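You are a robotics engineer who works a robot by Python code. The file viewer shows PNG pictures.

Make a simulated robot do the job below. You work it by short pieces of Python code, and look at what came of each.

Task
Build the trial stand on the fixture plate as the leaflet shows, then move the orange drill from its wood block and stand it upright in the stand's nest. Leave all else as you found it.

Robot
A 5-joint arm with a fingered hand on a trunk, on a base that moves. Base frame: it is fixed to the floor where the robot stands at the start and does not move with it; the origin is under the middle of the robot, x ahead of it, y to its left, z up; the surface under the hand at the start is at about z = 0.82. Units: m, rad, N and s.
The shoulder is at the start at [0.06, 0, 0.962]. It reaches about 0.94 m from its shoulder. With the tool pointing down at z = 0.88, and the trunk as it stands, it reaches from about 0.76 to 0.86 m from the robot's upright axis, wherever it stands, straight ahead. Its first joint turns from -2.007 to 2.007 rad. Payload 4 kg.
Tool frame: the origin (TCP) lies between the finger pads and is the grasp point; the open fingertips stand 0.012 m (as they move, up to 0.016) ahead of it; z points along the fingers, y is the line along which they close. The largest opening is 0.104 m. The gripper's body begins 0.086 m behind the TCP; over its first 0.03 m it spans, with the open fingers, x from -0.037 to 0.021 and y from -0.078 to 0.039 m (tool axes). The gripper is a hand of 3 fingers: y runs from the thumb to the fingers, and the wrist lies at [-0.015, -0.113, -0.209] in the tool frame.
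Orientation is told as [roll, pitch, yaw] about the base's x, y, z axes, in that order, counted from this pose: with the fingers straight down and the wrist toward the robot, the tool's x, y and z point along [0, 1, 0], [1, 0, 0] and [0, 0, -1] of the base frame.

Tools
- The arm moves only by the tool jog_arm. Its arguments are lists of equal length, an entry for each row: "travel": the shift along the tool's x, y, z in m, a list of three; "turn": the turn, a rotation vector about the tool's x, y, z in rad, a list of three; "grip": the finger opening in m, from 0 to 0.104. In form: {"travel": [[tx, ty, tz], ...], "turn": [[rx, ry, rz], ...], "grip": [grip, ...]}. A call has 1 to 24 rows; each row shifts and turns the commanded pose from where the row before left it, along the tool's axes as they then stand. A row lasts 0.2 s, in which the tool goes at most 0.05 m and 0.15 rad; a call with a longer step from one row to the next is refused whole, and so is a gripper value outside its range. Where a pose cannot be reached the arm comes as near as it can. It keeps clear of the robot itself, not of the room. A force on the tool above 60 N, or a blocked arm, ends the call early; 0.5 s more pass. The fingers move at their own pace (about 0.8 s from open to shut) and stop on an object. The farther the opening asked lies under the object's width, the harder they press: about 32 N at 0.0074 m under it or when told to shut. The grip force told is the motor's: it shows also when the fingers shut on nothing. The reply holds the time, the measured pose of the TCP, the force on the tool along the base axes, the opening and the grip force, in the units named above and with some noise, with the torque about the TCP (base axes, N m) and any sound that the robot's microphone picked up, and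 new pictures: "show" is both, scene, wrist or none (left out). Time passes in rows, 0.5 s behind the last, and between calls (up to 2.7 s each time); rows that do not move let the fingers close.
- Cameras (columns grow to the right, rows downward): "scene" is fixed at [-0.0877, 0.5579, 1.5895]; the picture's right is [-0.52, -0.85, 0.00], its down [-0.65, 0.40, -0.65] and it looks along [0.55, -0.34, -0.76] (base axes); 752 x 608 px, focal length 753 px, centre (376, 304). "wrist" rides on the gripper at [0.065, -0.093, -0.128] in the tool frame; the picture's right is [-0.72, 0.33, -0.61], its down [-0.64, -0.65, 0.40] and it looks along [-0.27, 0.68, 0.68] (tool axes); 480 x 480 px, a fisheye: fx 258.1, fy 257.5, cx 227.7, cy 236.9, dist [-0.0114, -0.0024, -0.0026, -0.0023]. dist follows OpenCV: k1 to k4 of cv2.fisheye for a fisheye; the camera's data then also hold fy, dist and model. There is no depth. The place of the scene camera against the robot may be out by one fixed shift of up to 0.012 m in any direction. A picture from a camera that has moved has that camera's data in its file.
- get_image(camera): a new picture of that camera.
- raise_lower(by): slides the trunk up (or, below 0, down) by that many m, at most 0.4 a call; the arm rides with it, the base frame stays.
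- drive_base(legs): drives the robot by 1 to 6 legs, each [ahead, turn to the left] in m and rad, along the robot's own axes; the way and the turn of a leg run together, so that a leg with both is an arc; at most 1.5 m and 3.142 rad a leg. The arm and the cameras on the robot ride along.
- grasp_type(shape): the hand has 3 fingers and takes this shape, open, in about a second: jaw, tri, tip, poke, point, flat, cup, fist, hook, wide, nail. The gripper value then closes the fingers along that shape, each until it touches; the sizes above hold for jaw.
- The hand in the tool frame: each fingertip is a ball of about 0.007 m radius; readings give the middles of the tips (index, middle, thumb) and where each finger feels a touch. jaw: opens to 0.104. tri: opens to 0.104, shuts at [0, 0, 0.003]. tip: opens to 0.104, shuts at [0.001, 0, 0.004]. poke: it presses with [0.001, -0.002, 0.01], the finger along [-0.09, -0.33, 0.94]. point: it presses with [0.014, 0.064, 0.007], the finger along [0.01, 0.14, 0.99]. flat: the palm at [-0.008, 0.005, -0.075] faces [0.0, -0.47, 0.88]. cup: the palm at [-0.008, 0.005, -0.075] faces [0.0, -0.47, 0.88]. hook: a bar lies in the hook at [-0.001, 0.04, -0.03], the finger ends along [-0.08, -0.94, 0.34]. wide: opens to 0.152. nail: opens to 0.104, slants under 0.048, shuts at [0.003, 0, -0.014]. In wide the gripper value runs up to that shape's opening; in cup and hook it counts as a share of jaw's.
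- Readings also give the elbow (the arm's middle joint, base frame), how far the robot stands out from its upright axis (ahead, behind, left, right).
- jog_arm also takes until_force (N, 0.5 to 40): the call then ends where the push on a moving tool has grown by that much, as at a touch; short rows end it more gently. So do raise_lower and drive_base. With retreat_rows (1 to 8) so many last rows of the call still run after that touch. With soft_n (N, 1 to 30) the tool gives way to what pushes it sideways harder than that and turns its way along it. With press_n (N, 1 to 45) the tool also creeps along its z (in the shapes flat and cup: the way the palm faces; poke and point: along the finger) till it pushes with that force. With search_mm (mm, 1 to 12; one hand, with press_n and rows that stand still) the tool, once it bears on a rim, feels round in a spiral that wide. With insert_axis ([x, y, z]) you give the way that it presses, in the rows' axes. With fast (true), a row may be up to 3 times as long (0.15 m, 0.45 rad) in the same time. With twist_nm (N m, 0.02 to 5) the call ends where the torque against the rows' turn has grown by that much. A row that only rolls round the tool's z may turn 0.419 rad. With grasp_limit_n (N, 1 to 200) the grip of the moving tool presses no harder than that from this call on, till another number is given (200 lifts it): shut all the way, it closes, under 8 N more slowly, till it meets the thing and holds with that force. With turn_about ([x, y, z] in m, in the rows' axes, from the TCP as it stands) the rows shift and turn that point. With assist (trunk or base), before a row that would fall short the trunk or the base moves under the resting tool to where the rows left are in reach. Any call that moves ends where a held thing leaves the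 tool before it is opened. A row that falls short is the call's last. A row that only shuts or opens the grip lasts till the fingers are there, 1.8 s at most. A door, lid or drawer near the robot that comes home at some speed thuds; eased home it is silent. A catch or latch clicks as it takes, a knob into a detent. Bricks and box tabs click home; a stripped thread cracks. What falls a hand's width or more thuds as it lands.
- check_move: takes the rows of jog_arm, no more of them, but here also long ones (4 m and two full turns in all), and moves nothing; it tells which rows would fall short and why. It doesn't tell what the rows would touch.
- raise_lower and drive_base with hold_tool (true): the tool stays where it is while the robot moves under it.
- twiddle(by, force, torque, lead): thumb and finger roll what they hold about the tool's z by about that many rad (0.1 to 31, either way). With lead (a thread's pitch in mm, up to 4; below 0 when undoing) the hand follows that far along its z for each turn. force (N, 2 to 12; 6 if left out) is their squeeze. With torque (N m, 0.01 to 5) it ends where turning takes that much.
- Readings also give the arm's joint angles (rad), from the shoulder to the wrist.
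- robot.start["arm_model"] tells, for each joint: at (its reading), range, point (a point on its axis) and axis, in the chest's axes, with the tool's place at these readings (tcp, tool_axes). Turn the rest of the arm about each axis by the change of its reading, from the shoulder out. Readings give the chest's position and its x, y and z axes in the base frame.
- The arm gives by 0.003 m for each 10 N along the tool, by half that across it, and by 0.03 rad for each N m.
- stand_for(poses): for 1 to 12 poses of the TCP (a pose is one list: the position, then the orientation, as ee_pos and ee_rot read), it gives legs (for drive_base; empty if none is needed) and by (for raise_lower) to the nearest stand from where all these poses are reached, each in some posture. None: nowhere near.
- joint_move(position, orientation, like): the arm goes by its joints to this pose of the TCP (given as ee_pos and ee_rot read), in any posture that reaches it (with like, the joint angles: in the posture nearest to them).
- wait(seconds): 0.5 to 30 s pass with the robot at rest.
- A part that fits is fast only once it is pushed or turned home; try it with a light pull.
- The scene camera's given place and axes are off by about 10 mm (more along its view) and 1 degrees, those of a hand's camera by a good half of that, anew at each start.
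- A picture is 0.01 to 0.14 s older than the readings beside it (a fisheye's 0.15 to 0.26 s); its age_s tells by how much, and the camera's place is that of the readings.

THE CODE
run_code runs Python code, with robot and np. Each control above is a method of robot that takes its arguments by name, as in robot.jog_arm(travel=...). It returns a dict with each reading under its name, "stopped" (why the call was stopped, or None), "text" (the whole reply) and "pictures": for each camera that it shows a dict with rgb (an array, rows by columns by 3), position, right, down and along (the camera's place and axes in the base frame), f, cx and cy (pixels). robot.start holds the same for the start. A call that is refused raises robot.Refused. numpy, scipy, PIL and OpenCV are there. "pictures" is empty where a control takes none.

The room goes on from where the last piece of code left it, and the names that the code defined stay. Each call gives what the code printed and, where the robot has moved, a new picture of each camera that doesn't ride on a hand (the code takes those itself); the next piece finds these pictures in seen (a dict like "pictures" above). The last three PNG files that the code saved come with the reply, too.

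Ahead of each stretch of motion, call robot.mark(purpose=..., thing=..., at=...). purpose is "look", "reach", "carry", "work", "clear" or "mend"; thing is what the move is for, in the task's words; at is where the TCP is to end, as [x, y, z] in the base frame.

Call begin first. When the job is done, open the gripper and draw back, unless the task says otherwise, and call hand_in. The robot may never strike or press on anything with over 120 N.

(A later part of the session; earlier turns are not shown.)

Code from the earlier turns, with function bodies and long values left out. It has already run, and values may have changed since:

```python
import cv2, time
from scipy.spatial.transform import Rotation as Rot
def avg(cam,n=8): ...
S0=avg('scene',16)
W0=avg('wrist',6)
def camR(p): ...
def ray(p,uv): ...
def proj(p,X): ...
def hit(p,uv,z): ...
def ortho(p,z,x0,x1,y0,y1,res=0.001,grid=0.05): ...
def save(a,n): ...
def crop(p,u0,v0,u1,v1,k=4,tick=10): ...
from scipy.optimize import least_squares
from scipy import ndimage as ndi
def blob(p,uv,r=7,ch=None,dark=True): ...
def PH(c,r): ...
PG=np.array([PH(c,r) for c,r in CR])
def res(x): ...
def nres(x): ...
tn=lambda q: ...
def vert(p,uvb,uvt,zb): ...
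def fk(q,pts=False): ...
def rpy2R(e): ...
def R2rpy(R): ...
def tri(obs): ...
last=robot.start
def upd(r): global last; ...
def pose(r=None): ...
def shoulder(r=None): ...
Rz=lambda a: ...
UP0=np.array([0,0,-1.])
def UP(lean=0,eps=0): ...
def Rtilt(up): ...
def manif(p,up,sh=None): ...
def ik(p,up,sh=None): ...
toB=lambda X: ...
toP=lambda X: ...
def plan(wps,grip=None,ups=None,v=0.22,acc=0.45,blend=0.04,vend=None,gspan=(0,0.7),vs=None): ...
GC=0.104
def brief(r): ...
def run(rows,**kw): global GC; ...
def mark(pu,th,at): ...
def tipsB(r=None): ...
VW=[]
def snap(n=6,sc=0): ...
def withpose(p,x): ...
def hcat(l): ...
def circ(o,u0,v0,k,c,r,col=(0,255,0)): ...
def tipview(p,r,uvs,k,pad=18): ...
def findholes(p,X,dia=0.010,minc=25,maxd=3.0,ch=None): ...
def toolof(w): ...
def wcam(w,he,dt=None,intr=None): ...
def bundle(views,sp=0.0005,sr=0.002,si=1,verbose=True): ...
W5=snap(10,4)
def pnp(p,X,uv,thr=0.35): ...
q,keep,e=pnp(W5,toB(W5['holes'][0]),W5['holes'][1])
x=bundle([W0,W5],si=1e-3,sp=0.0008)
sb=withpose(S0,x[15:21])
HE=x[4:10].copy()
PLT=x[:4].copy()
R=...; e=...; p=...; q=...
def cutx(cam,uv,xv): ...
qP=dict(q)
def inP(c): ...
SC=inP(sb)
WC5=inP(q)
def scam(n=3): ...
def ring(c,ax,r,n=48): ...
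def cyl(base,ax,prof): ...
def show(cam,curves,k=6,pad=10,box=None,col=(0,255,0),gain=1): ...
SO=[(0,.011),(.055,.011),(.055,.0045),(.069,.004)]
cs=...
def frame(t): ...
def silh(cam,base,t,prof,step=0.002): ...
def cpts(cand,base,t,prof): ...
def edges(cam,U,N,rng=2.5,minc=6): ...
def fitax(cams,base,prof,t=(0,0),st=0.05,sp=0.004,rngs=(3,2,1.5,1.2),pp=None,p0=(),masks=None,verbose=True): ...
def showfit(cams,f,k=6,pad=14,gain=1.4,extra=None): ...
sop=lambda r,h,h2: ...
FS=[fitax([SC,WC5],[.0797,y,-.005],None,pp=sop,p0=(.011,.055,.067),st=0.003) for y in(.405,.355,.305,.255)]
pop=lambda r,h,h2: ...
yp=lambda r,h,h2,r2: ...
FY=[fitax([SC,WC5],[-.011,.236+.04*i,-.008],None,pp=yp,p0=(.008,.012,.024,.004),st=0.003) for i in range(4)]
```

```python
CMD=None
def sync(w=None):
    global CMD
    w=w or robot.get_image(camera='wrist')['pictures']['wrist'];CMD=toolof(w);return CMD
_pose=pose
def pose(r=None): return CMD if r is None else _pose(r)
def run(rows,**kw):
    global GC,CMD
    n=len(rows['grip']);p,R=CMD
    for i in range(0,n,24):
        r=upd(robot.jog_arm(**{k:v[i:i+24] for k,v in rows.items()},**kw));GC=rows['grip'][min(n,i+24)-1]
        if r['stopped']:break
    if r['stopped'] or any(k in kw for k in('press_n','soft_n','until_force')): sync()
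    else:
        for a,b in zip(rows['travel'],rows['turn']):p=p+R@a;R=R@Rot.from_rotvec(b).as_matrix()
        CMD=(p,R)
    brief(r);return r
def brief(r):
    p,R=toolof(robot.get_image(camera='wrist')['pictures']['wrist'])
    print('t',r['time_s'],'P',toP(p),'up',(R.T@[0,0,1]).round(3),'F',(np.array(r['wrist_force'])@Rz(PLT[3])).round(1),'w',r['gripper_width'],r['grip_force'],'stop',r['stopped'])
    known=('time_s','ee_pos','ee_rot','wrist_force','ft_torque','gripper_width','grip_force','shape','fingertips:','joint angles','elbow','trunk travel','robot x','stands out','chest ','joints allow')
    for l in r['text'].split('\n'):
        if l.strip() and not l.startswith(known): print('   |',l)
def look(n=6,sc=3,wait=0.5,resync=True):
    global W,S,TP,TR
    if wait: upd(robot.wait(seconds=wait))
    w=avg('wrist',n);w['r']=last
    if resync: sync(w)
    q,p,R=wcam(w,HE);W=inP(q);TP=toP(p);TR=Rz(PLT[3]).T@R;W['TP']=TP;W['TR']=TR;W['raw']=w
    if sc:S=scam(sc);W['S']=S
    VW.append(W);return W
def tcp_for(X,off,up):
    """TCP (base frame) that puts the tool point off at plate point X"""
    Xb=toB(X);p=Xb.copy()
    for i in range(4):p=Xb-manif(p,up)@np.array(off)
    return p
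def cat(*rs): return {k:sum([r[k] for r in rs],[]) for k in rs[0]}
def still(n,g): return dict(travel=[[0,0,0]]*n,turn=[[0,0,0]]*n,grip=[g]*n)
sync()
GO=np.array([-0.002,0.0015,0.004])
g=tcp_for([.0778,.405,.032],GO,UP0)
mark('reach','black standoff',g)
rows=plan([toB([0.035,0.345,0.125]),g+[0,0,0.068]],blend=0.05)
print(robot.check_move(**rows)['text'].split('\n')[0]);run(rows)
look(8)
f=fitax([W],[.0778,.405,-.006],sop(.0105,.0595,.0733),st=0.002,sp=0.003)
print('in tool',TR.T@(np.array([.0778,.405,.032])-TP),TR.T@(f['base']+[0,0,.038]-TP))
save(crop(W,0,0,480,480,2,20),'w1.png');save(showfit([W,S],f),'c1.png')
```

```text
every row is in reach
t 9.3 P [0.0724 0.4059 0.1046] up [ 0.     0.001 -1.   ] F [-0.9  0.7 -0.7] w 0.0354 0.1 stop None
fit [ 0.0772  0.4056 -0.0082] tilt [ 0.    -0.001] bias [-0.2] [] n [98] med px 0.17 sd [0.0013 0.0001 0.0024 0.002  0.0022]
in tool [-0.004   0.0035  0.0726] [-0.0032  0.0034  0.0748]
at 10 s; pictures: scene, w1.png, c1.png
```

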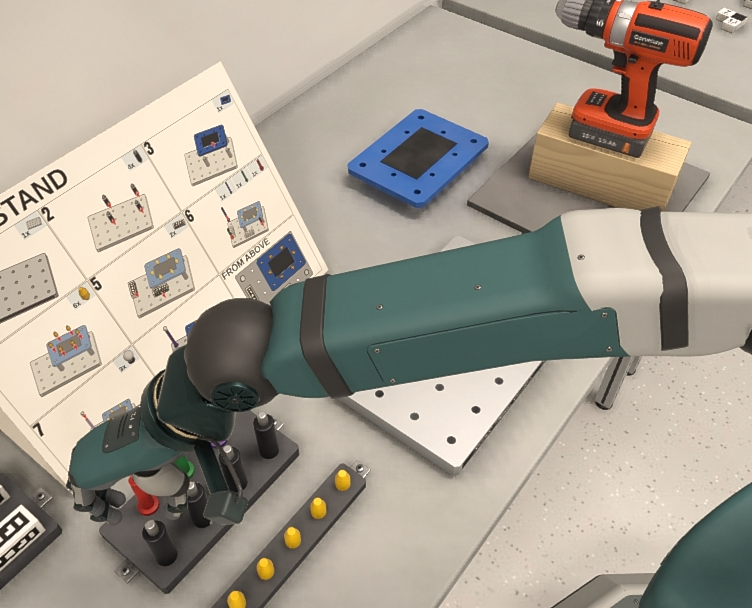

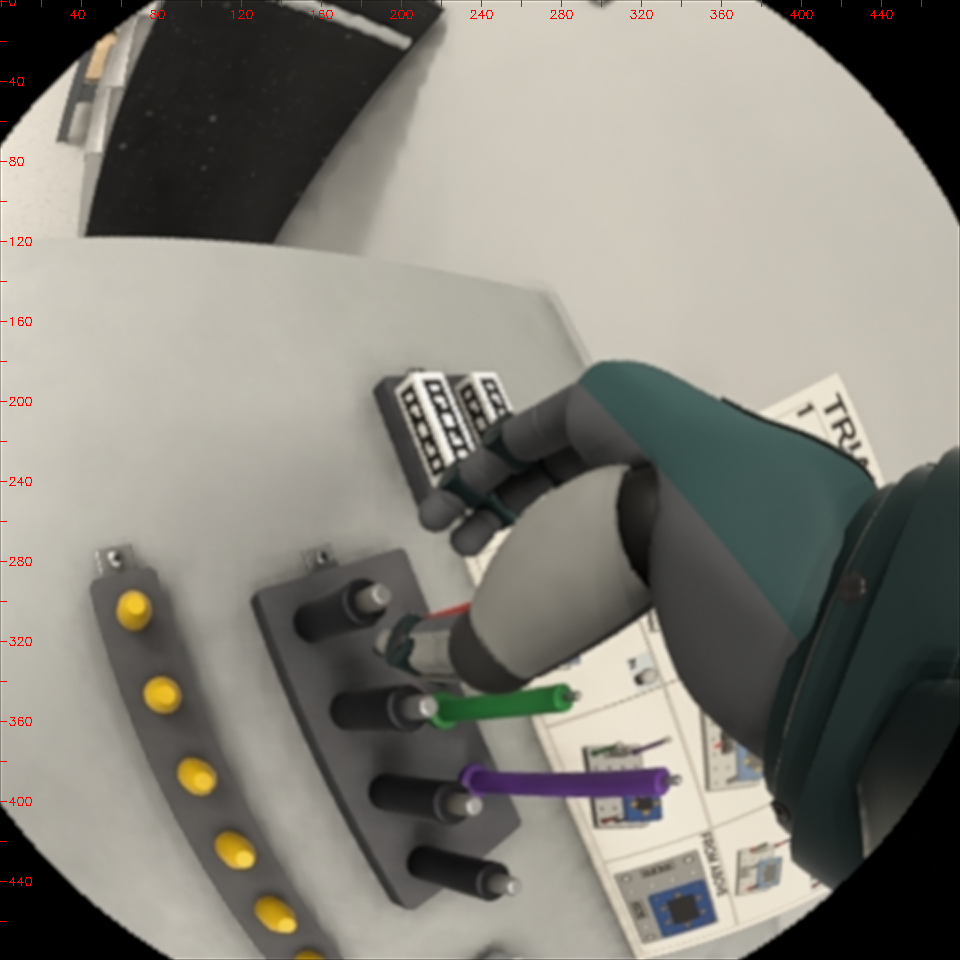

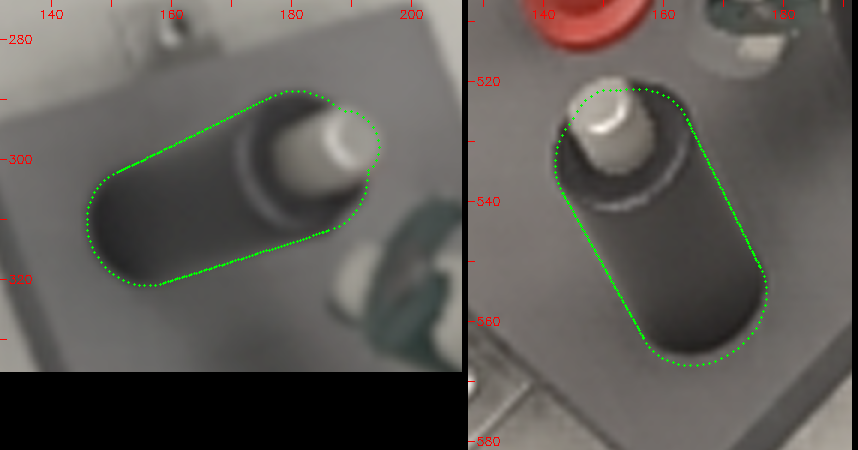

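```python
SOP=sop(.0105,.0595,.0733)
def locate(X,prof,cam=None,sz=0.0004):
    return fitax([cam or W],X,prof,st=0.001,sp=np.array([.003,.003,sz]))['base']
b=locate([.0778,.405,-.006],SOP)
g=tcp_for(b+[0,0,.038],GO,UP0)
run(plan([g+[0,0,0.04],g],v=0.08,blend=0.015))
r=run(still(1,0.008));print(r['fingertips'])
r=upd(robot.wait(seconds=0.5));brief(r);print(r['fingertips'],r['ft_torque'])
```

```text
fit [ 0.0761  0.4055 -0.0061] tilt [-0. -0.] bias [-0.38] [] n [95] med px 0.13 sd [0.0003 0.0001 0.0004 0.001  0.001 ]
t 11.1 P [0.0752 0.406  0.0341] up [ 0.001  0.001 -1.   ] F [-0.2 -0.5  0.3] w 0.0354 0.0 stop None
t 12.2 P [0.0736 0.4068 0.0359] up [ 0.001  0.001 -1.   ] F [-2.5  1.6 -0.7] w 0.0152 27.4 stop None
   | mean force: [-0.31, 0.18, 0.13]
   | touch: [[0.002, 0.0013, 0.002], [-0.0096, 0.0136, 0.0041], [0.0001, -0.0029, 0.0008]]
[[0.0058, 0.0043, 0.0001], [-0.0125, 0.0169, 0.0039], [0.0028, -0.0072, 0.0003]]
t 12.7 P [0.074  0.4066 0.0363] up [ 0.001  0.002 -1.   ] F [0.  0.  0.8] w 0.0106 22.2 stop None
   | mean force: [-2.86, 1.5, 0.39]
   | touch: [-, [-0.0106, 0.0126, 0.0041], [0.0022, -0.0033, 0.0009]]
[[0.0075, 0.0022, 0.0], [-0.0103, 0.0161, 0.0038], [0.0043, -0.0075, 0.0014]] [0.03, 0.03, -0.02]
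at 13 s; pictures: scene
```

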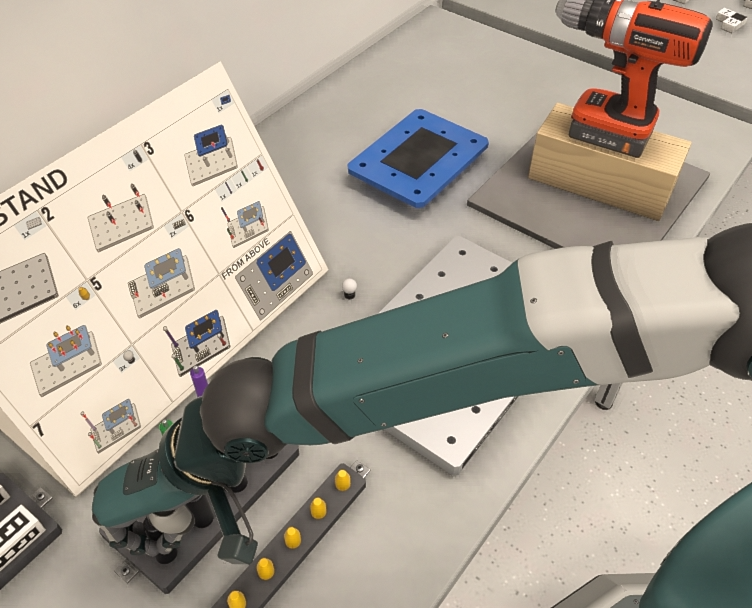

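```python
look(8,4,wait=0)
print(TR.T@(b+[0,0,.038]-TP))
cs=cyl(b,[0,0,1],SOP)
c=proj(W,TP);c2=proj(S,TP)
save(hcat([show(W,cs,7,box=(c[0]-50,c[1]-50,c[0]+50,c[1]+50),gain=1.6),show(S,cs,7,box=(c2[0]-50,c2[1]-45,c2[0]+45,c2[1]+45),gain=1.8)]),'c1.png')
```

```text
[-0.0021  0.0009  0.0044]
at 13 s; pictures: c1.png
```

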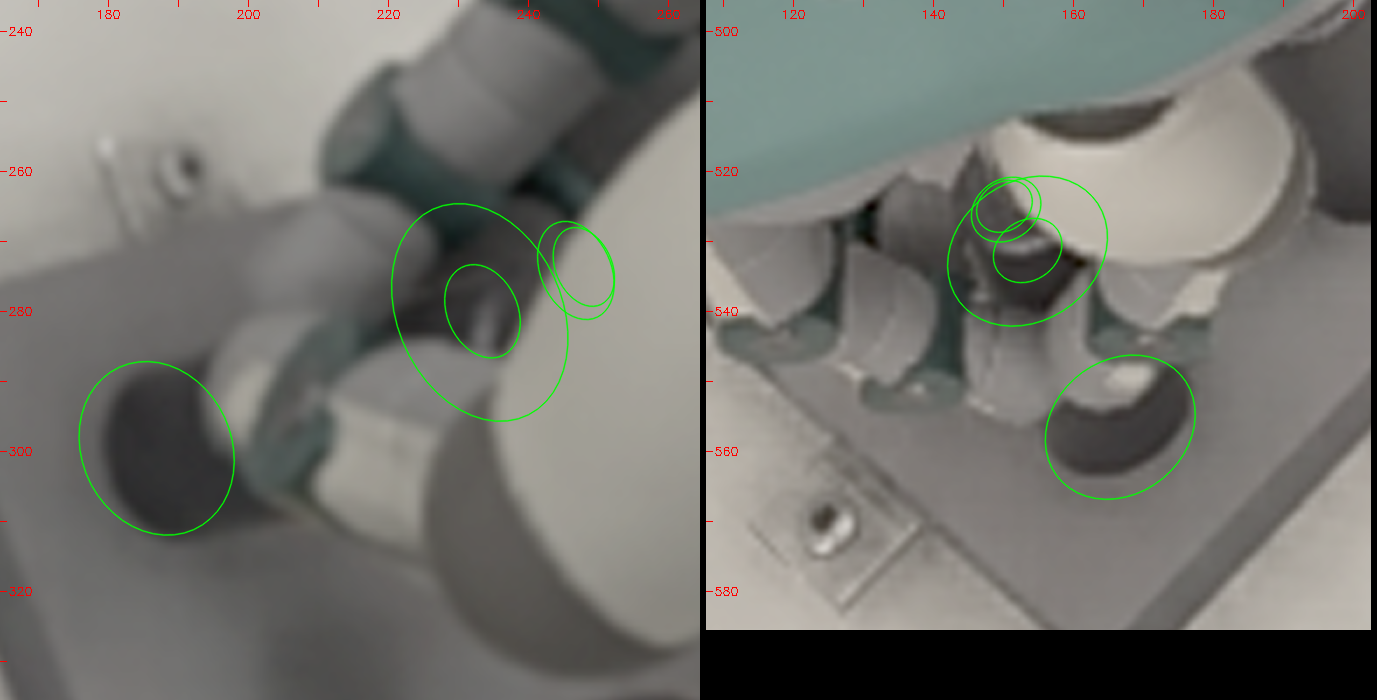

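```python
T=np.array(last['fingertips'])@TR.T+TP
print(proj(W,T),proj(S,T))
for a,c in[((211,273),(152.5,549.5)),((205.5,293),(165,546))]:
    X,e=tri([(W,a),(S,c)]);print(TR.T@(X-TP),e)
X,e=tri([(W,(190.3,300.3)),(S,(166.3,553.5))]);print('base',X,TR.T@(X-TP),e)
def balls(cam,T,rs=(.0072,.0072,.0078)):
    return [ring(t,t-cam['position'],r) for t,r in zip(T,rs)]
c=proj(W,TP);c2=proj(S,TP)
save(hcat([show(W,balls(W,T),8,box=(c[0]-45,c[1]-40,c[0]+40,c[1]+40),gain=1.3),show(S,balls(S,T),9,box=(c2[0]-45,c2[1]-35,c2[0]+35,c2[1]+30),gain=1.4)]),'c1.png')
```

```text
[[207.5901 277.3295]
 [229.1926 278.659 ]
 [204.6587 291.5727]] [[154.4791 549.0341]
 [144.5493 532.6296]
 [165.6771 546.4227]]
[ 0.01    0.0021 -0.0064] [0.0006, 0.0006]
[ 0.0019 -0.0057  0.0053] [0.0003, 0.0003]
base [ 0.0787  0.4038 -0.0052] [-0.0051  0.0019  0.0415] [0.0001, 0.0001]
at 13 s; pictures: c1.png
```

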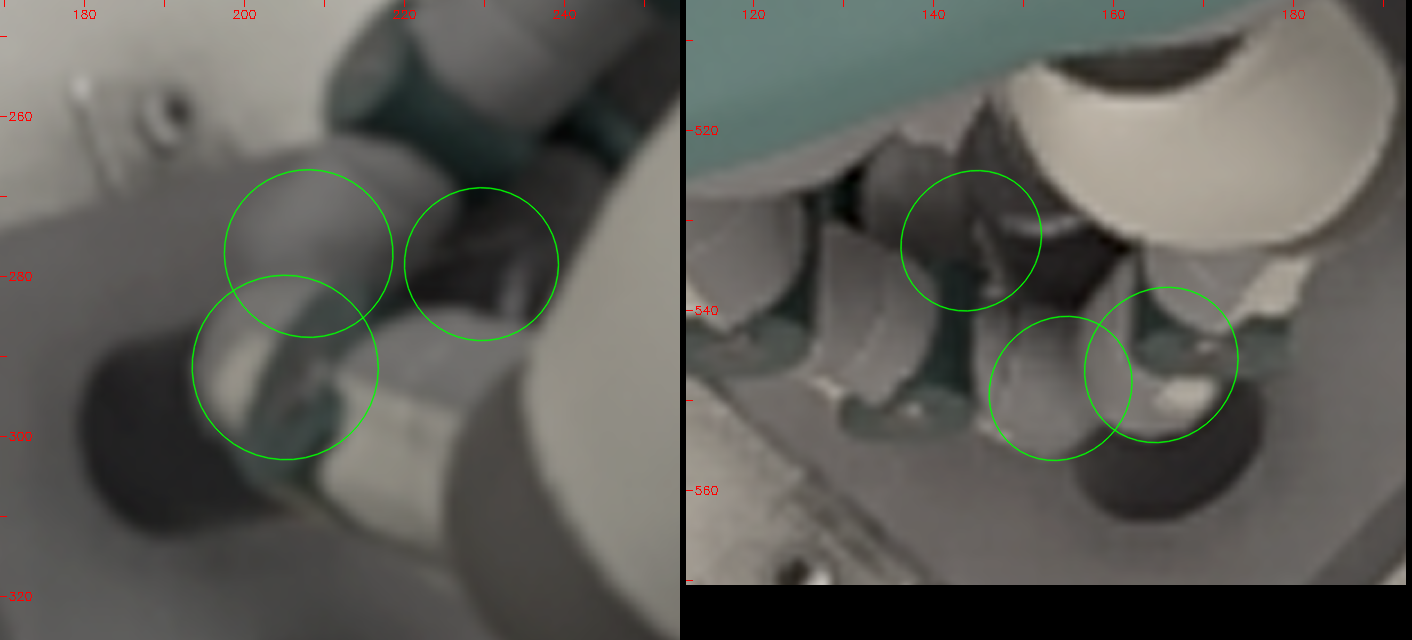

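```python
mark('mend','black standoff',CMD[0]+[0,0,0.06])
run(cat(still(1,0.016),still(1,0.026),still(1,0.036)))
run(plan([CMD[0]+[0,0,0.06]],v=0.12))
r=upd(robot.grasp_type(shape='tip'));GC=0.104;print(r['fingertips'],r['gripper_width'])
look(8,4)
f=fitax([W,S],[.0778,.405,-.006],SOP,st=0.03)
T=np.array(last['fingertips'])@TR.T+TP;print(last['fingertips'])
save(show(W,balls(W,T),3,box=(100,150,400,450)),'w1.png')
c2=proj(S,TP);save(show(S,balls(S,T),6,box=(c2[0]-90,c2[1]-70,c2[0]+90,c2[1]+70),gain=1.4),'c1.png')
```

```text
t 14.3 P [0.0744 0.4068 0.0361] up [-0.     0.002 -1.   ] F [ 0.5 -0.6  0.2] w 0.035 0.0 stop None
   | mean force: [-1.33, 0.61, 0.47]
t 15.5 P [0.0748 0.4066 0.0966] up [ 0.001  0.003 -1.   ] F [ 0.4 -0.4  0.2] w 0.0353 0.1 stop None
[[0.0001, 0.0593, 0.0025], [-0.0092, -0.0041, -0.0427], [0.0003, -0.0593, 0.0012]] 0.0995
fit [ 0.0751  0.4057 -0.0029] tilt [ 0.022 -0.005] bias [-0.23 -0.48] [] n [86, 95] med px 0.20 sd [0.0003 0.0001 0.0006 0.0055 0.0029]
[[0.0001, 0.0593, 0.0025], [-0.009, -0.0039, -0.0473], [0.0003, -0.0593, 0.0012]]
at 17 s; pictures: scene, w1.png, c1.png
```

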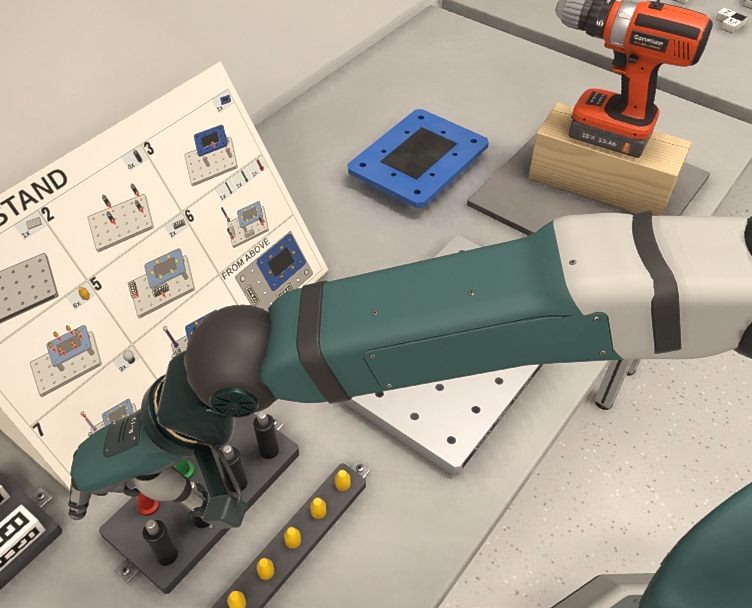

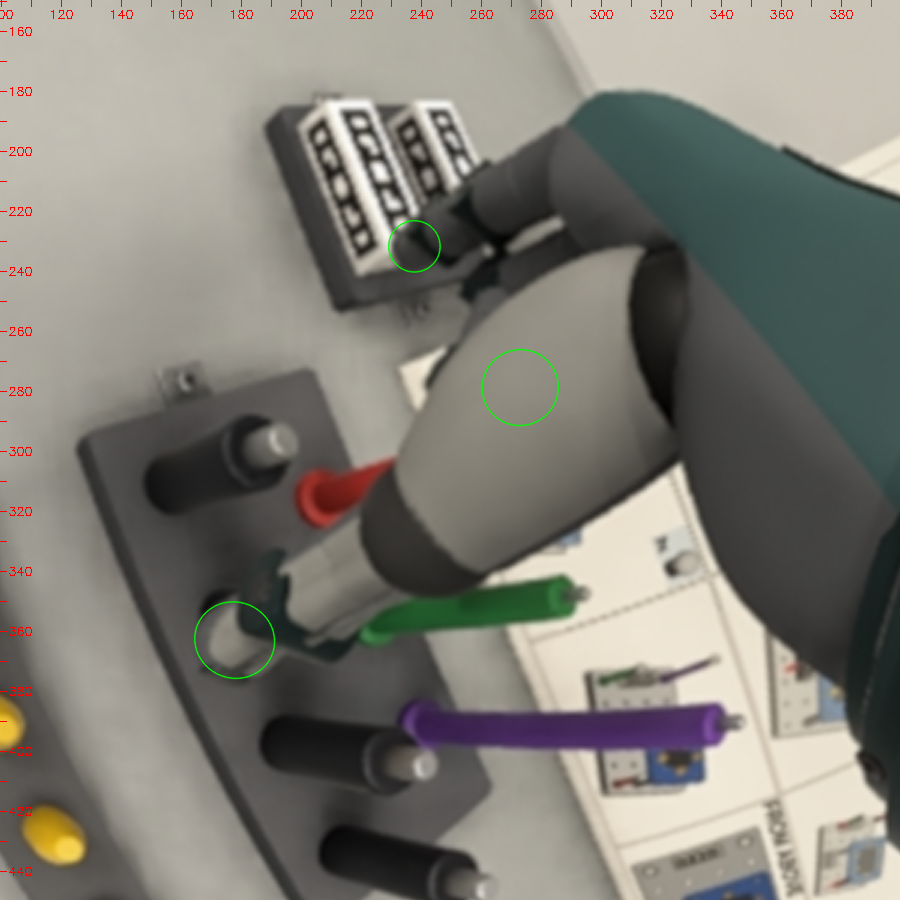

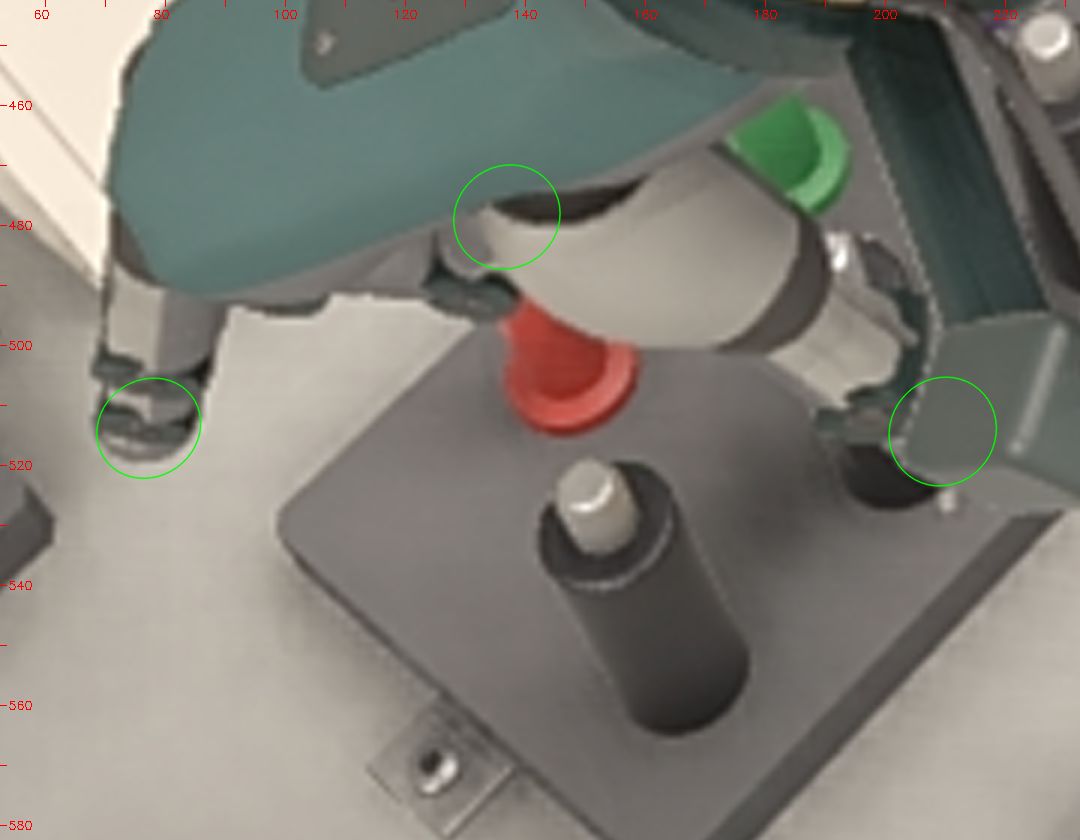

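```python
YP=yp(.008,.012,.023,.0042)
RACK={'s%d'%(i+1):(np.array([.0778,.4051-.05*i,-.006]),SOP) for i in range(4)}
PP={'red':pop(.007,.0605,.0683),'green':pop(.007,.0935,.1),'purple':pop(.007,.1285,.1388)}
for n,y in(('red',.38),('green',.33),('purple',.28)):RACK[n]=(np.array([.1326,y+.0001,-.006]),PP[n])
for i in range(6):RACK['y%d'%(i+1)]=(np.array([-.0102,.235+.04*i,-.0097]),YP)
HM=np.zeros((480,480),np.uint8);cv2.fillPoly(HM,[np.array([(222,318),(230,290),(245,258),(252,212),(285,185),(305,176),(440,225),(480,215),(480,480),(420,450),(376,400),(376,380),(325,312),(262,350),(238,352)])],1)
def handmask(cam,U,X=None):
    ok=HM[np.clip(U[:,1].astype(int),0,479),np.clip(U[:,0].astype(int),0,479)]==0
    ok&=np.hypot(U[:,0]-228,U[:,1]-237)<258
    T=np.array(cam['raw']['r']['fingertips'])@cam['TR'].T+cam['TP'];ut=proj(cam,T)
    for u,root,rad in((ut[0],(275,205),15),(ut[1],(285,235),13),(ut[2],(240,322),19)):
        d=np.array(root)-u;t=np.clip((U-u)@d/(d@d),0,1);ok&=np.linalg.norm(U-u-t[:,None]*d,axis=1)>rad
    return ok
def movecam(cam,x):
    """shift + rotate (about the TCP) a wrist view together with its tool pose"""
    q=dict(cam);r=Rot.from_rotvec(x[3:6]).as_matrix();q['right'],q['down'],q['along']=(r@camR(cam)).T
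    q['position']=cam['TP']+x[:3]+r@(cam['position']-cam['TP']);q['TP']=cam['TP']+x[:3];q['TR']=r@cam['TR'];return q
def fitcam(cam,objs=(),holes=None,hd=0.01,excl=None,rngs=(3,2,1.5,1.2),verbose=True,sr=0.004):
    x=np.zeros(7)
    for rng in rngs:
        c=movecam(cam,x);X=[];E=[];N_=[];Wt=[]
        for base,prof in objs:
            cu=proj(c,base)
            if np.hypot(cu[0]-228,cu[1]-237)>262:continue
            cand,U,N=silh(c,base,(0,0),prof,0.003)
            if not len(U):continue
            e,ok,wt=edges(cam,U,N,rng);ok&=handmask(cam,U)
            if excl is not None:ok&=excl(U)
            X.append(cpts(cand,base,(0,0),prof)[ok]);E.append(e[ok]);N_.append(N[ok]);Wt.append(wt[ok])
        if X:X,E,N_,Wt=np.vstack(X),np.vstack(E),np.vstack(N_),np.concatenate(Wt)
        HX=[]
        if holes is not None:
            hx=np.array(holes);U=proj(c,hx);k=handmask(cam,U)
            if excl is not None:k&=excl(U)
            HX,HU=findholes(c,hx[k],hd,maxd=rng+1.5,minc=15,ch=2)
        def res(x):
            c=movecam(cam,x);R=[x[:3]/.003,x[3:6]/sr,[x[6]/.3]]
            if len(X):R.append((((proj(c,X)-E)*N_).sum(1)+x[6])*Wt/0.4)
            if len(HX):R.append((proj(c,HX)-HU).ravel()/0.12)
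            return np.concatenate(R)
        o=least_squares(res,x,loss='cauchy',x_scale=[.001]*3+[.003]*3+[1]);x=o.x
    sd=np.sqrt(np.diag(np.linalg.pinv(o.jac.T@o.jac)))
    if verbose:print('camfit d',x[:3],'rot',x[3:6],'n',len(X),len(HX),'med %.2f'%np.median(abs(o.fun)),'sd',sd[:3])
    c=movecam(cam,x);c['corr']=x[:6];return c
for w in VW[-3:]:
    c=fitcam(w,[v for k,v in RACK.items() if k!='s1']);print(w['TP'],c['TP'],toP(w['raw']['r']['ee_pos']))
WC5['TP'],WC5['TR']=toP(toolof(W5)[0]),Rz(PLT[3]).T@toolof(W5)[1];WC5['raw']=W5
_=fitcam(WC5,RACK.values());_=fitcam(WC5,[],PG)
```

```text
camfit d [ 0.0011 -0.0001 -0.    ] rot [-0.0053 -0.0027 -0.0015] n 536 0 med 0.49 sd [0.0002 0.0001 0.0002]
[0.0725 0.4059 0.1046] [0.0735 0.4058 0.1046] [0.0724 0.4064 0.1033]
camfit d [ 0.0007  0.0003 -0.0002] rot [-0.0044 -0.0013 -0.001 ] n 457 0 med 0.52 sd [0.0001 0.0001 0.0002]
[0.074  0.4066 0.0363] [0.0747 0.4069 0.0361] [0.072  0.4068 0.0353]
camfit d [ 0.0013 -0.0009 -0.    ] rot [-0.0066 -0.0026 -0.0018] n 492 0 med 0.54 sd [0.0002 0.0001 0.0002]
[0.0747 0.4067 0.0961] [0.076  0.4058 0.0961] [0.0741 0.4054 0.0947]
camfit d [-0.0009 -0.0001 -0.0009] rot [ 0.0008 -0.0076 -0.0005] n 760 0 med 0.46 sd [0.0003 0.0001 0.0004]
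camfit d [-0.      0.     -0.0001] rot [-0.0002 -0.0002  0.0001] n 0 19 med 0.21 sd [0.0002 0.0001 0.0004]
at 17 s; pictures: none, as the robot has not moved
```

```python
_plan=plan
def plan(*a,**k):
    rows=_plan(*a,**k);g=rows['grip'];cur=GC;fin=g[-1]
    for i in range(len(g)):
        if abs(fin-g[i])<0.0035 and fin!=cur: g[i]=fin
        if abs(g[i]-cur)<0.0035: g[i]=cur
        cur=g[i]
    g[-1]=fin
    return rows
def corrected(c):
    """take the vision-corrected tool position as the present commanded one"""
    global CMD,W,TP,TR
    CMD=(toB(c['TP']),CMD[1]);W=c;TP=c['TP'];TR=c['TR']
corrected(fitcam(W,RACK.values()))
GO=np.array([0.0005,0,0.004])
g=tcp_for([.0778,.4051,.045],GO,UP0)
mark('reach','black standoff',g)
run(plan([g+[0,0,0.025],g],v=0.06,blend=0.01,grip=0.034,gspan=(0,0.8)))
r=run(cat(still(1,0.026),still(1,0.019),still(1,0.014)));print(r['fingertips'])
look(6,3);brief(last);print(last['fingertips'])
c=fitcam(W,[v for k,v in RACK.items() if k!='s1'])
def gview(objs,k1=7,k2=8):
    cs=[]
    for b,t,pr in objs:cs+=cyl(b,frame(t)[:,2],pr)
    c=proj(W,TP);c2=proj(S,TP)
    return hcat([show(W,cs,k1,box=(c[0]-55,c[1]-40,c[0]+40,c[1]+45),gain=1.4),show(S,cs,k2,box=(c2[0]-40,c2[1]-30,c2[0]+40,c2[1]+45),gain=1.5)])
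W=c;save(gview([(RACK['s1'][0],(0,0),SOP)]),'c1.png')
```

```text
camfit d [ 0.0009 -0.0006  0.0002] rot [-0.0079 -0.0052 -0.0017] n 547 0 med 0.57 sd [0.0002 0.0001 0.0002]
t 18.4 P [0.0765 0.4045 0.0485] up [-0.002 -0.006 -1.   ] F [-0.1 -0.9 -0.3] w 0.0348 0.1 stop None
t 19.9 P [0.0786 0.405  0.0488] up [-0.002 -0.005 -1.   ] F [-0.9  0.5 -0.1] w 0.0179 23.4 stop None
   | mean force: [0.11, 0.35, 0.24]
   | touch: [[0.0022, 0.0125, 0.0023], -, [0.0012, -0.0096, 0.0026]]
[[0.0013, 0.0147, 0.0033], [-0.0089, -0.004, -0.0543], [0.0005, -0.0144, 0.0022]]
t 20.4 P [0.0788 0.4049 0.0489] up [-0.002 -0.005 -1.   ] F [ 0.2  1.2 -0.2] w 0.0183 20.1 stop None
   | mean force: [-0.06, -0.04, 0.21]
   | touch: [[0.002, 0.012, 0.0036], -, [0.0008, -0.01, 0.0022]]
[[0.0005, 0.0147, 0.0036], [-0.009, -0.0029, -0.0583], [-0.0005, -0.0151, 0.0019]]
camfit d [-0.0002 -0.0014  0.0008] rot [-0.0048 -0.0021  0.0012] n 483 0 med 0.56 sd [0.0001 0.0001 0.0002]
at 20 s; pictures: scene, c1.png
```

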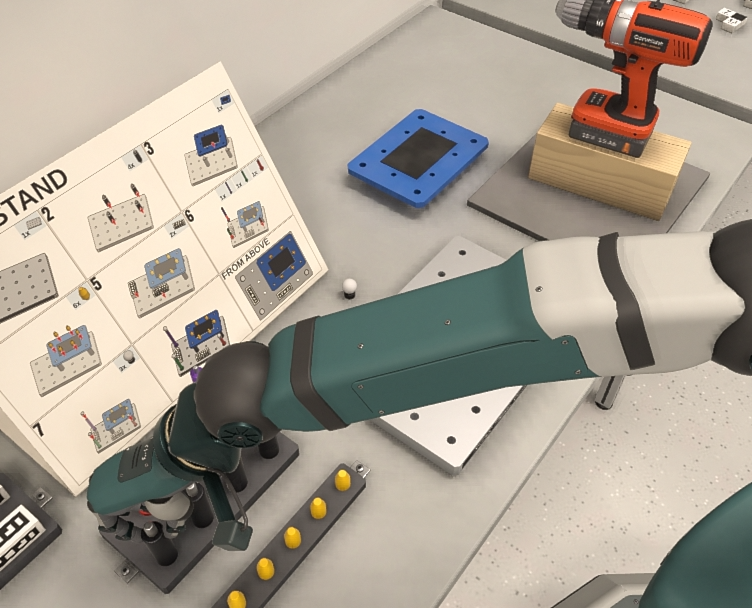

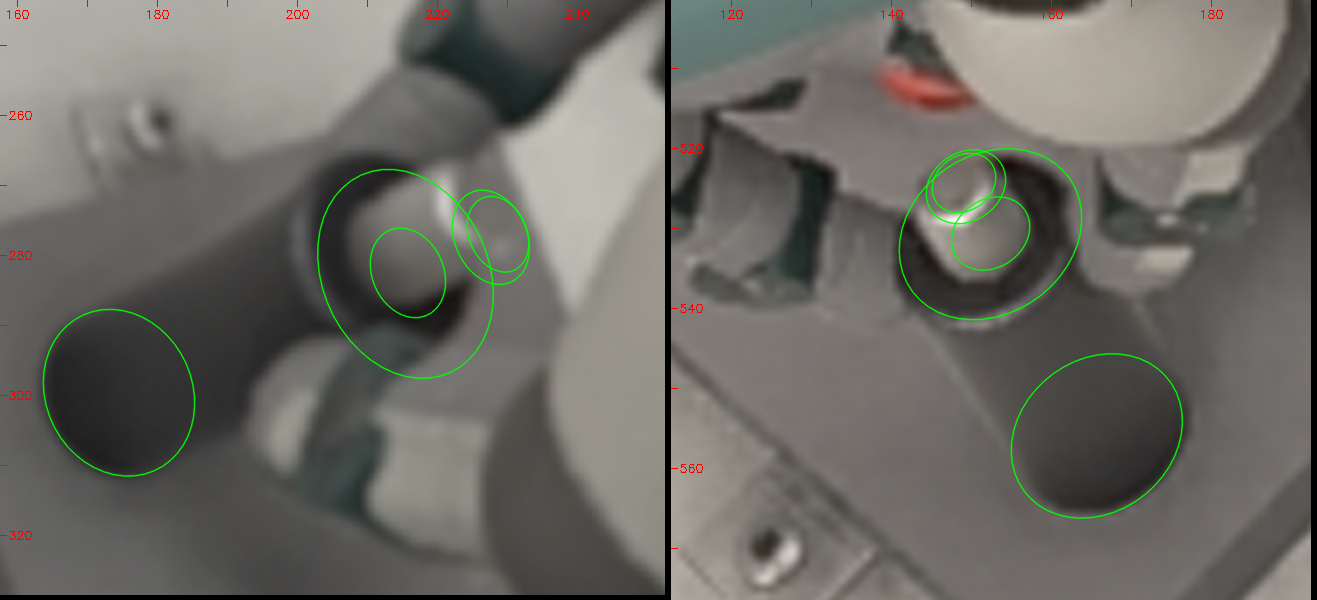

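```python
del RACK['s1']
hole=PH(5,0)
hv=tcp_for(hole+[0,0,0.082],GO,UP0)
mark('carry','black standoff',hv-[0,0,.027])
p=CMD[0]
rows=plan([p+[0,0,0.025],p+[0,0,0.07],toB([0.015,0.33,0.125]),toB([0.03,0.0,0.12]),hv],vs=[0.05,0.15,0.22,0.22,0.15],blend=[0.005,0.03,0.06,0.1,0])
run(rows)
look(8,4,wait=0.8);brief(last);print(last['fingertips'])
c=fitcam(W,[],PG);W=c;TP=c['TP'];TR=c['TR'];print(TP)
b0=TP+TR@np.array([.001,0,.055])
save(gview([(b0,(0,0),[(-.014,.0045),(0,.0045)]+SOP[:2]),(hole,(0,0),[(0,.005)])],7,9),'c1.png')
```

```text
t 24.7 P [ 0.0723 -0.1258  0.0846] up [-0.002 -0.003 -1.   ] F [-0.1  0.4 -0.3] w 0.0174 14.6 stop None
   | touch: [[0.0012, 0.011, 0.0024], -, [0.0029, -0.011, 0.003]]
t 25.5 P [ 0.0725 -0.1256  0.0852] up [-0.003 -0.002 -1.   ] F [-0.1  0.1  0.1] w 0.0178 16.5 stop None
   | mean force: [0.5, -0.04, -0.91]
   | touch: [[0.0016, 0.0105, 0.0028], -, [0.0025, -0.0108, 0.0031]]
[[0.0003, 0.0143, 0.0028], [-0.0091, -0.0027, -0.0595], [0.0003, -0.0151, 0.0027]]
camfit d [-0.0005  0.0002  0.0017] rot [-0.0041 -0.0003 -0.0025] n 0 11 med 0.57 sd [0.0003 0.0003 0.0004]
[ 0.072  -0.1254  0.0868]
at 25 s; pictures: scene, c1.png
```

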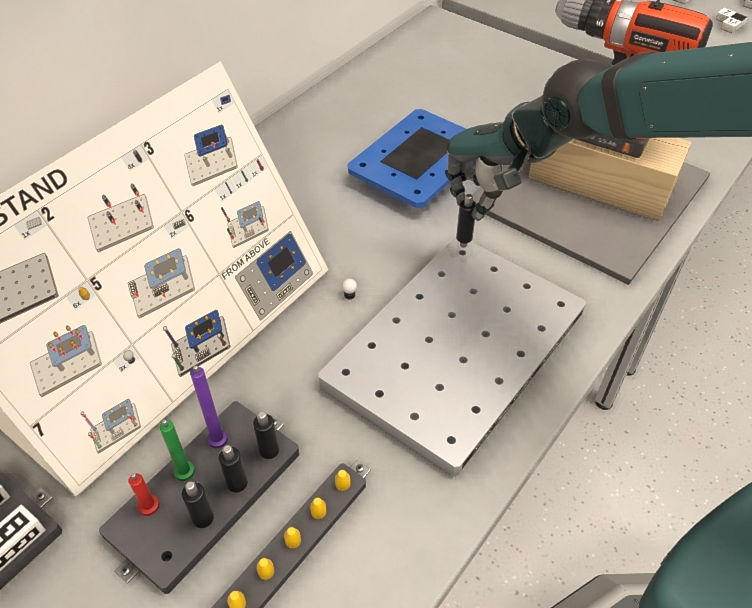

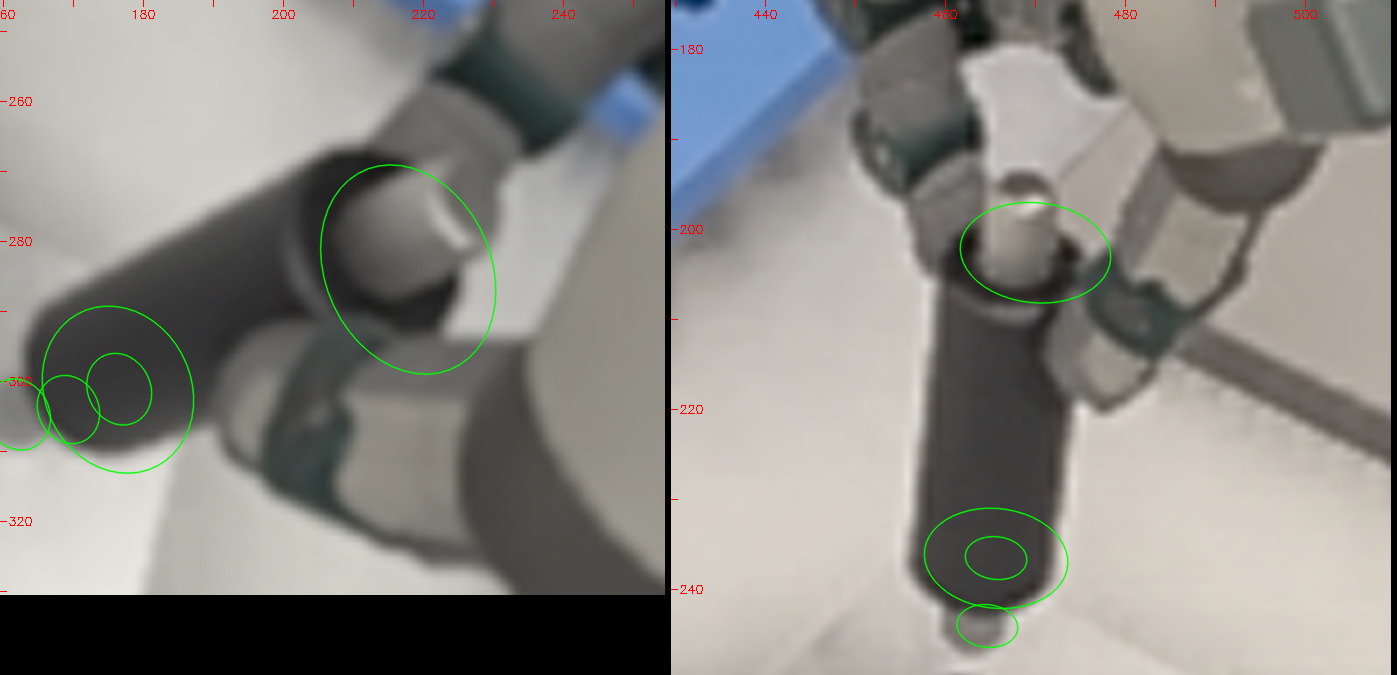

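```python
sofull=lambda L:[(-L,.0036),(-L+.001,.0045),(-1e-5,.0045),(0,.0105),(.0595,.0105),(.05951,.0045),(.0723,.0045),(.0733,.0036)]
def lowmask(zmax):return lambda U,X:X[:,2]<zmax
mw=lambda U,X:handmask(W,U)
f=fitax([W,S],b0+[0.002,0.001,0],None,pp=sofull,p0=(.014,),masks=[lambda U,X:handmask(W,U)&(X[:,2]<TP[2]-0.006),lambda U,X:(X[:,2]<TP[2]-0.012)|(X[:,2]>TP[2]+.012)],rngs=(3,2,1.5,1.2))
print('in tool',TR.T@(f['base']-TP),TR.T@frame(f['t'])[:,2])
save(showfit([W,S],f,8,12,extra=[ring(hole,[0,0,1],.005)]),'c1.png')
```

```text
fit [ 0.0737 -0.1222  0.0327] tilt [-0.085  0.076] bias [-0.01 -0.01] [0.0157] n [49, 8] med px 0.14 sd [0.0005 0.0005 0.0012 0.0067 0.0068]
in tool [0.0038 0.0009 0.0542] [ 0.0484 -0.0997 -0.9938]
at 25 s; pictures: c1.png
```

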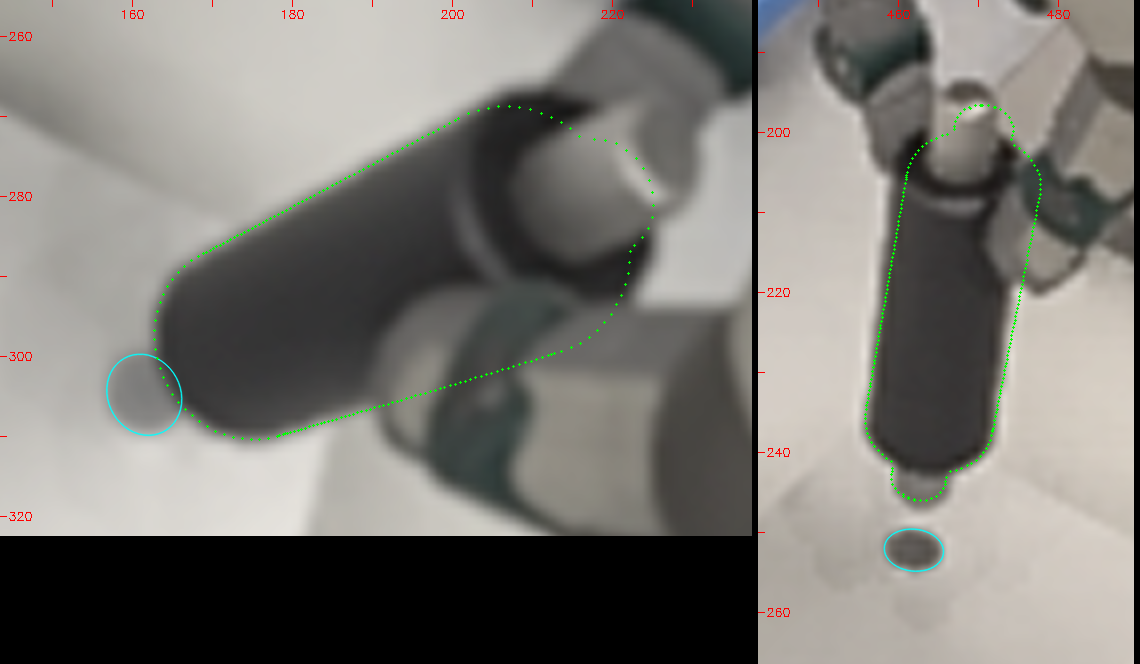

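```python
SC.pop('_g',None);S.pop('_g',None)
f=fitax([W,S],b0+[0.002,0.001,0],None,pp=sofull,p0=(.014,),masks=[lambda U,X:handmask(W,U)&(X[:,2]<TP[2]-0.0),lambda U,X:(X[:,2]<TP[2]-0.012)|(X[:,2]>TP[2]+.012)],rngs=(3,2,1.5,1.2))
print('in tool',TR.T@(f['base']-TP),TR.T@frame(f['t'])[:,2])
save(showfit([W,S],f,8,12,extra=[ring(hole,[0,0,1],.005)]),'c1.png')
```

```text
fit [ 0.0737 -0.1225  0.0312] tilt [-0.006  0.017] bias [-0.06  0.02] [0.0152] n [52, 88] med px 0.11 sd [0.0002 0.0002 0.0003 0.0038 0.0039]
in tool [0.0035 0.001  0.0556] [ 0.0085 -0.0102 -0.9999]
at 25 s; pictures: c1.png
```

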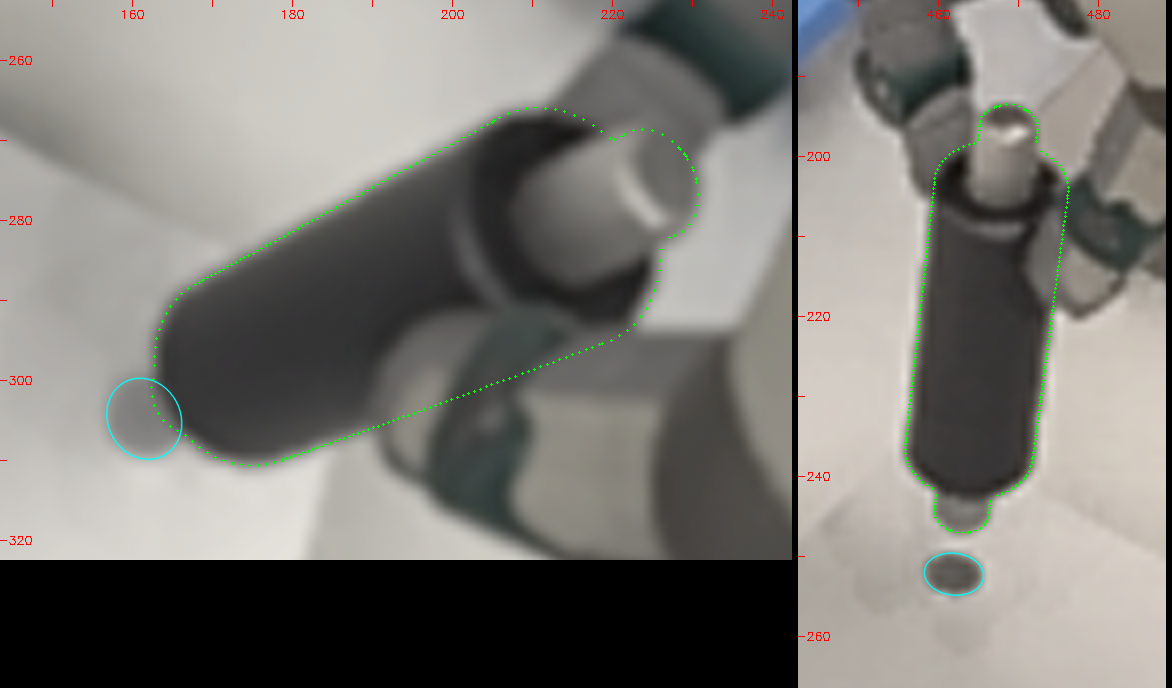

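```python
SOF=sofull(.015)
def hold(f,L):
    global HOFF,HUP
    p,R=CMD;ax=frame(f['t'])[:,2];HOFF=R.T@(toB(f['base']-L*ax)-p);HUP=R.T@Rz(PLT[3])@ax
    return f['base']-L*ax
def heldfit(prof,L,holes=PG,objs=(),hd=0.01,ztop=0.012,useS=True,st=0.05,smask=None,wz=0.0,sp=0.004):
    global W
    c=fitcam(W,objs,holes,hd);p,R=toolof(W['raw']);ax=Rz(PLT[3]).T@R@HUP;b=toP(p+R@HOFF)+L*ax+c['corr'][:3];z=c['TP'][2]
    ms=[lambda U,X:handmask(c,U)&(X[:,2]<z+wz),smask or (lambda U,X:(X[:,2]<z-0.012)|(X[:,2]>z+ztop))]
    f=fitax([c,S] if useS else [c],b,prof,t=ax[:2],st=st,sp=sp,masks=ms);f['cams']=[c,S]
    print('tip',f['base']-L*frame(f['t'])[:,2],'in tool',c['TR'].T@(f['base']-c['TP']),(c['TR'].T@frame(f['t'])[:,2]).round(3))
    return f
hold(f,.015)
run(plan([tcp_for(hole+[0,0,0.003],HOFF,HUP)],ups=HUP,v=0.04))
look(6,3,wait=0.6)
f=heldfit(SOF,.015)
save(showfit(f['cams'],f,6,12,extra=[ring(hole,[0,0,1],.005)]),'c1.png')
```

```text
t 26.3 P [ 0.0742 -0.1292  0.0715] up [ 0.013 -0.012 -1.   ] F [-0.1 -0.6 -0.5] w 0.0178 16.2 stop None
   | touch: [[0.002, 0.0111, 0.0029], -, [0.0017, -0.0096, 0.0034]]
camfit d [-0.0007  0.0004  0.0017] rot [-0.0027 -0.0007 -0.0002] n 0 10 med 0.47 sd [0.0003 0.0003 0.0004]
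fit [ 0.0745 -0.1257  0.0178] tilt [0.006 0.005] bias [-0.08 -0.01] [] n [52, 85] med px 0.09 sd [0.0002 0.0002 0.0003 0.0036 0.0036]
tip [ 0.0744 -0.1258  0.0028] in tool [0.0028 0.0008 0.0555] [ 0.016 -0.006 -1.   ]
at 27 s; pictures: scene, c1.png
```

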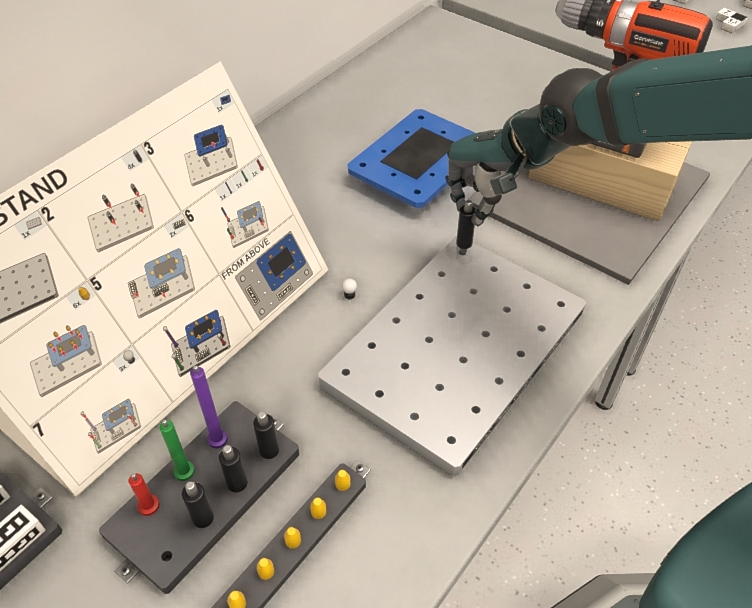

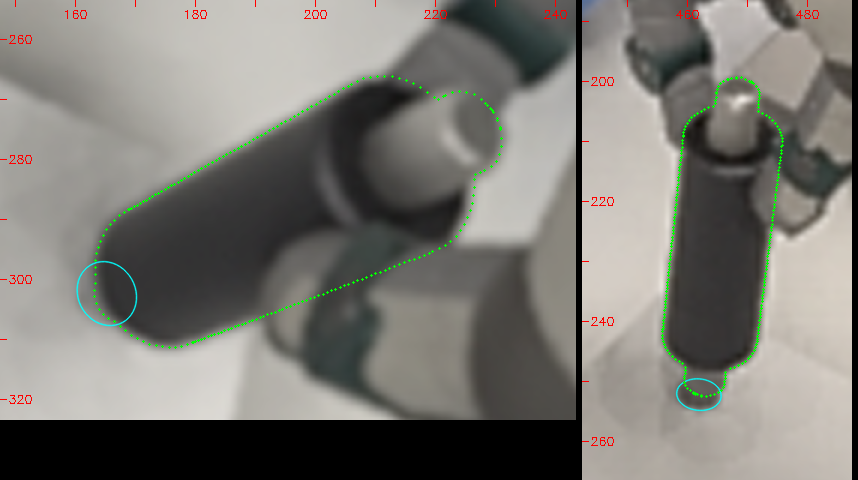

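```python
def linrows(deltas,g=None):
    R=CMD[1];return dict(travel=[(R.T@Rz(PLT[3])@np.array(d)).tolist() for d in deltas],turn=[[0,0,0]]*len(deltas),grip=[GC if g is None else g]*len(deltas))
tip=hold(f,.015);e=hole-tip
p0=CMD[0].copy()
r=run(linrows([[e[0],e[1],-0.0005]]+[[0,0,-0.003]]*6+[[0,0,-0.002]]),until_force=6)
print('went',toP(CMD[0])-toP(p0),'needed',e[2]-.015,r['fingertips'])
```

```text
t 29.3 P [ 0.077  -0.1277  0.055 ] up [ 0.015 -0.009 -1.   ] F [-0.4 -0.5  0.6] w 0.0187 17.8 stop stopped in row 8: the force on the tool changed by as much as was asked; the commanded pose now lies on the row's line, as far along as the tool got
   | touch: [[0.0033, 0.0108, 0.0036], -, [0.0014, -0.01, 0.0021]]
   | stopped in row 8: the force on the tool changed by as much as was asked; the commanded pose now lies on the row's line, as far along as the tool got
went [ 0.0029  0.0016 -0.0166] needed -0.01782037761383667 [[0.0017, 0.0145, 0.0021], [-0.0091, -0.0027, -0.0595], [-0.0009, -0.0149, 0.0017]]
at 29 s; pictures: scene
```

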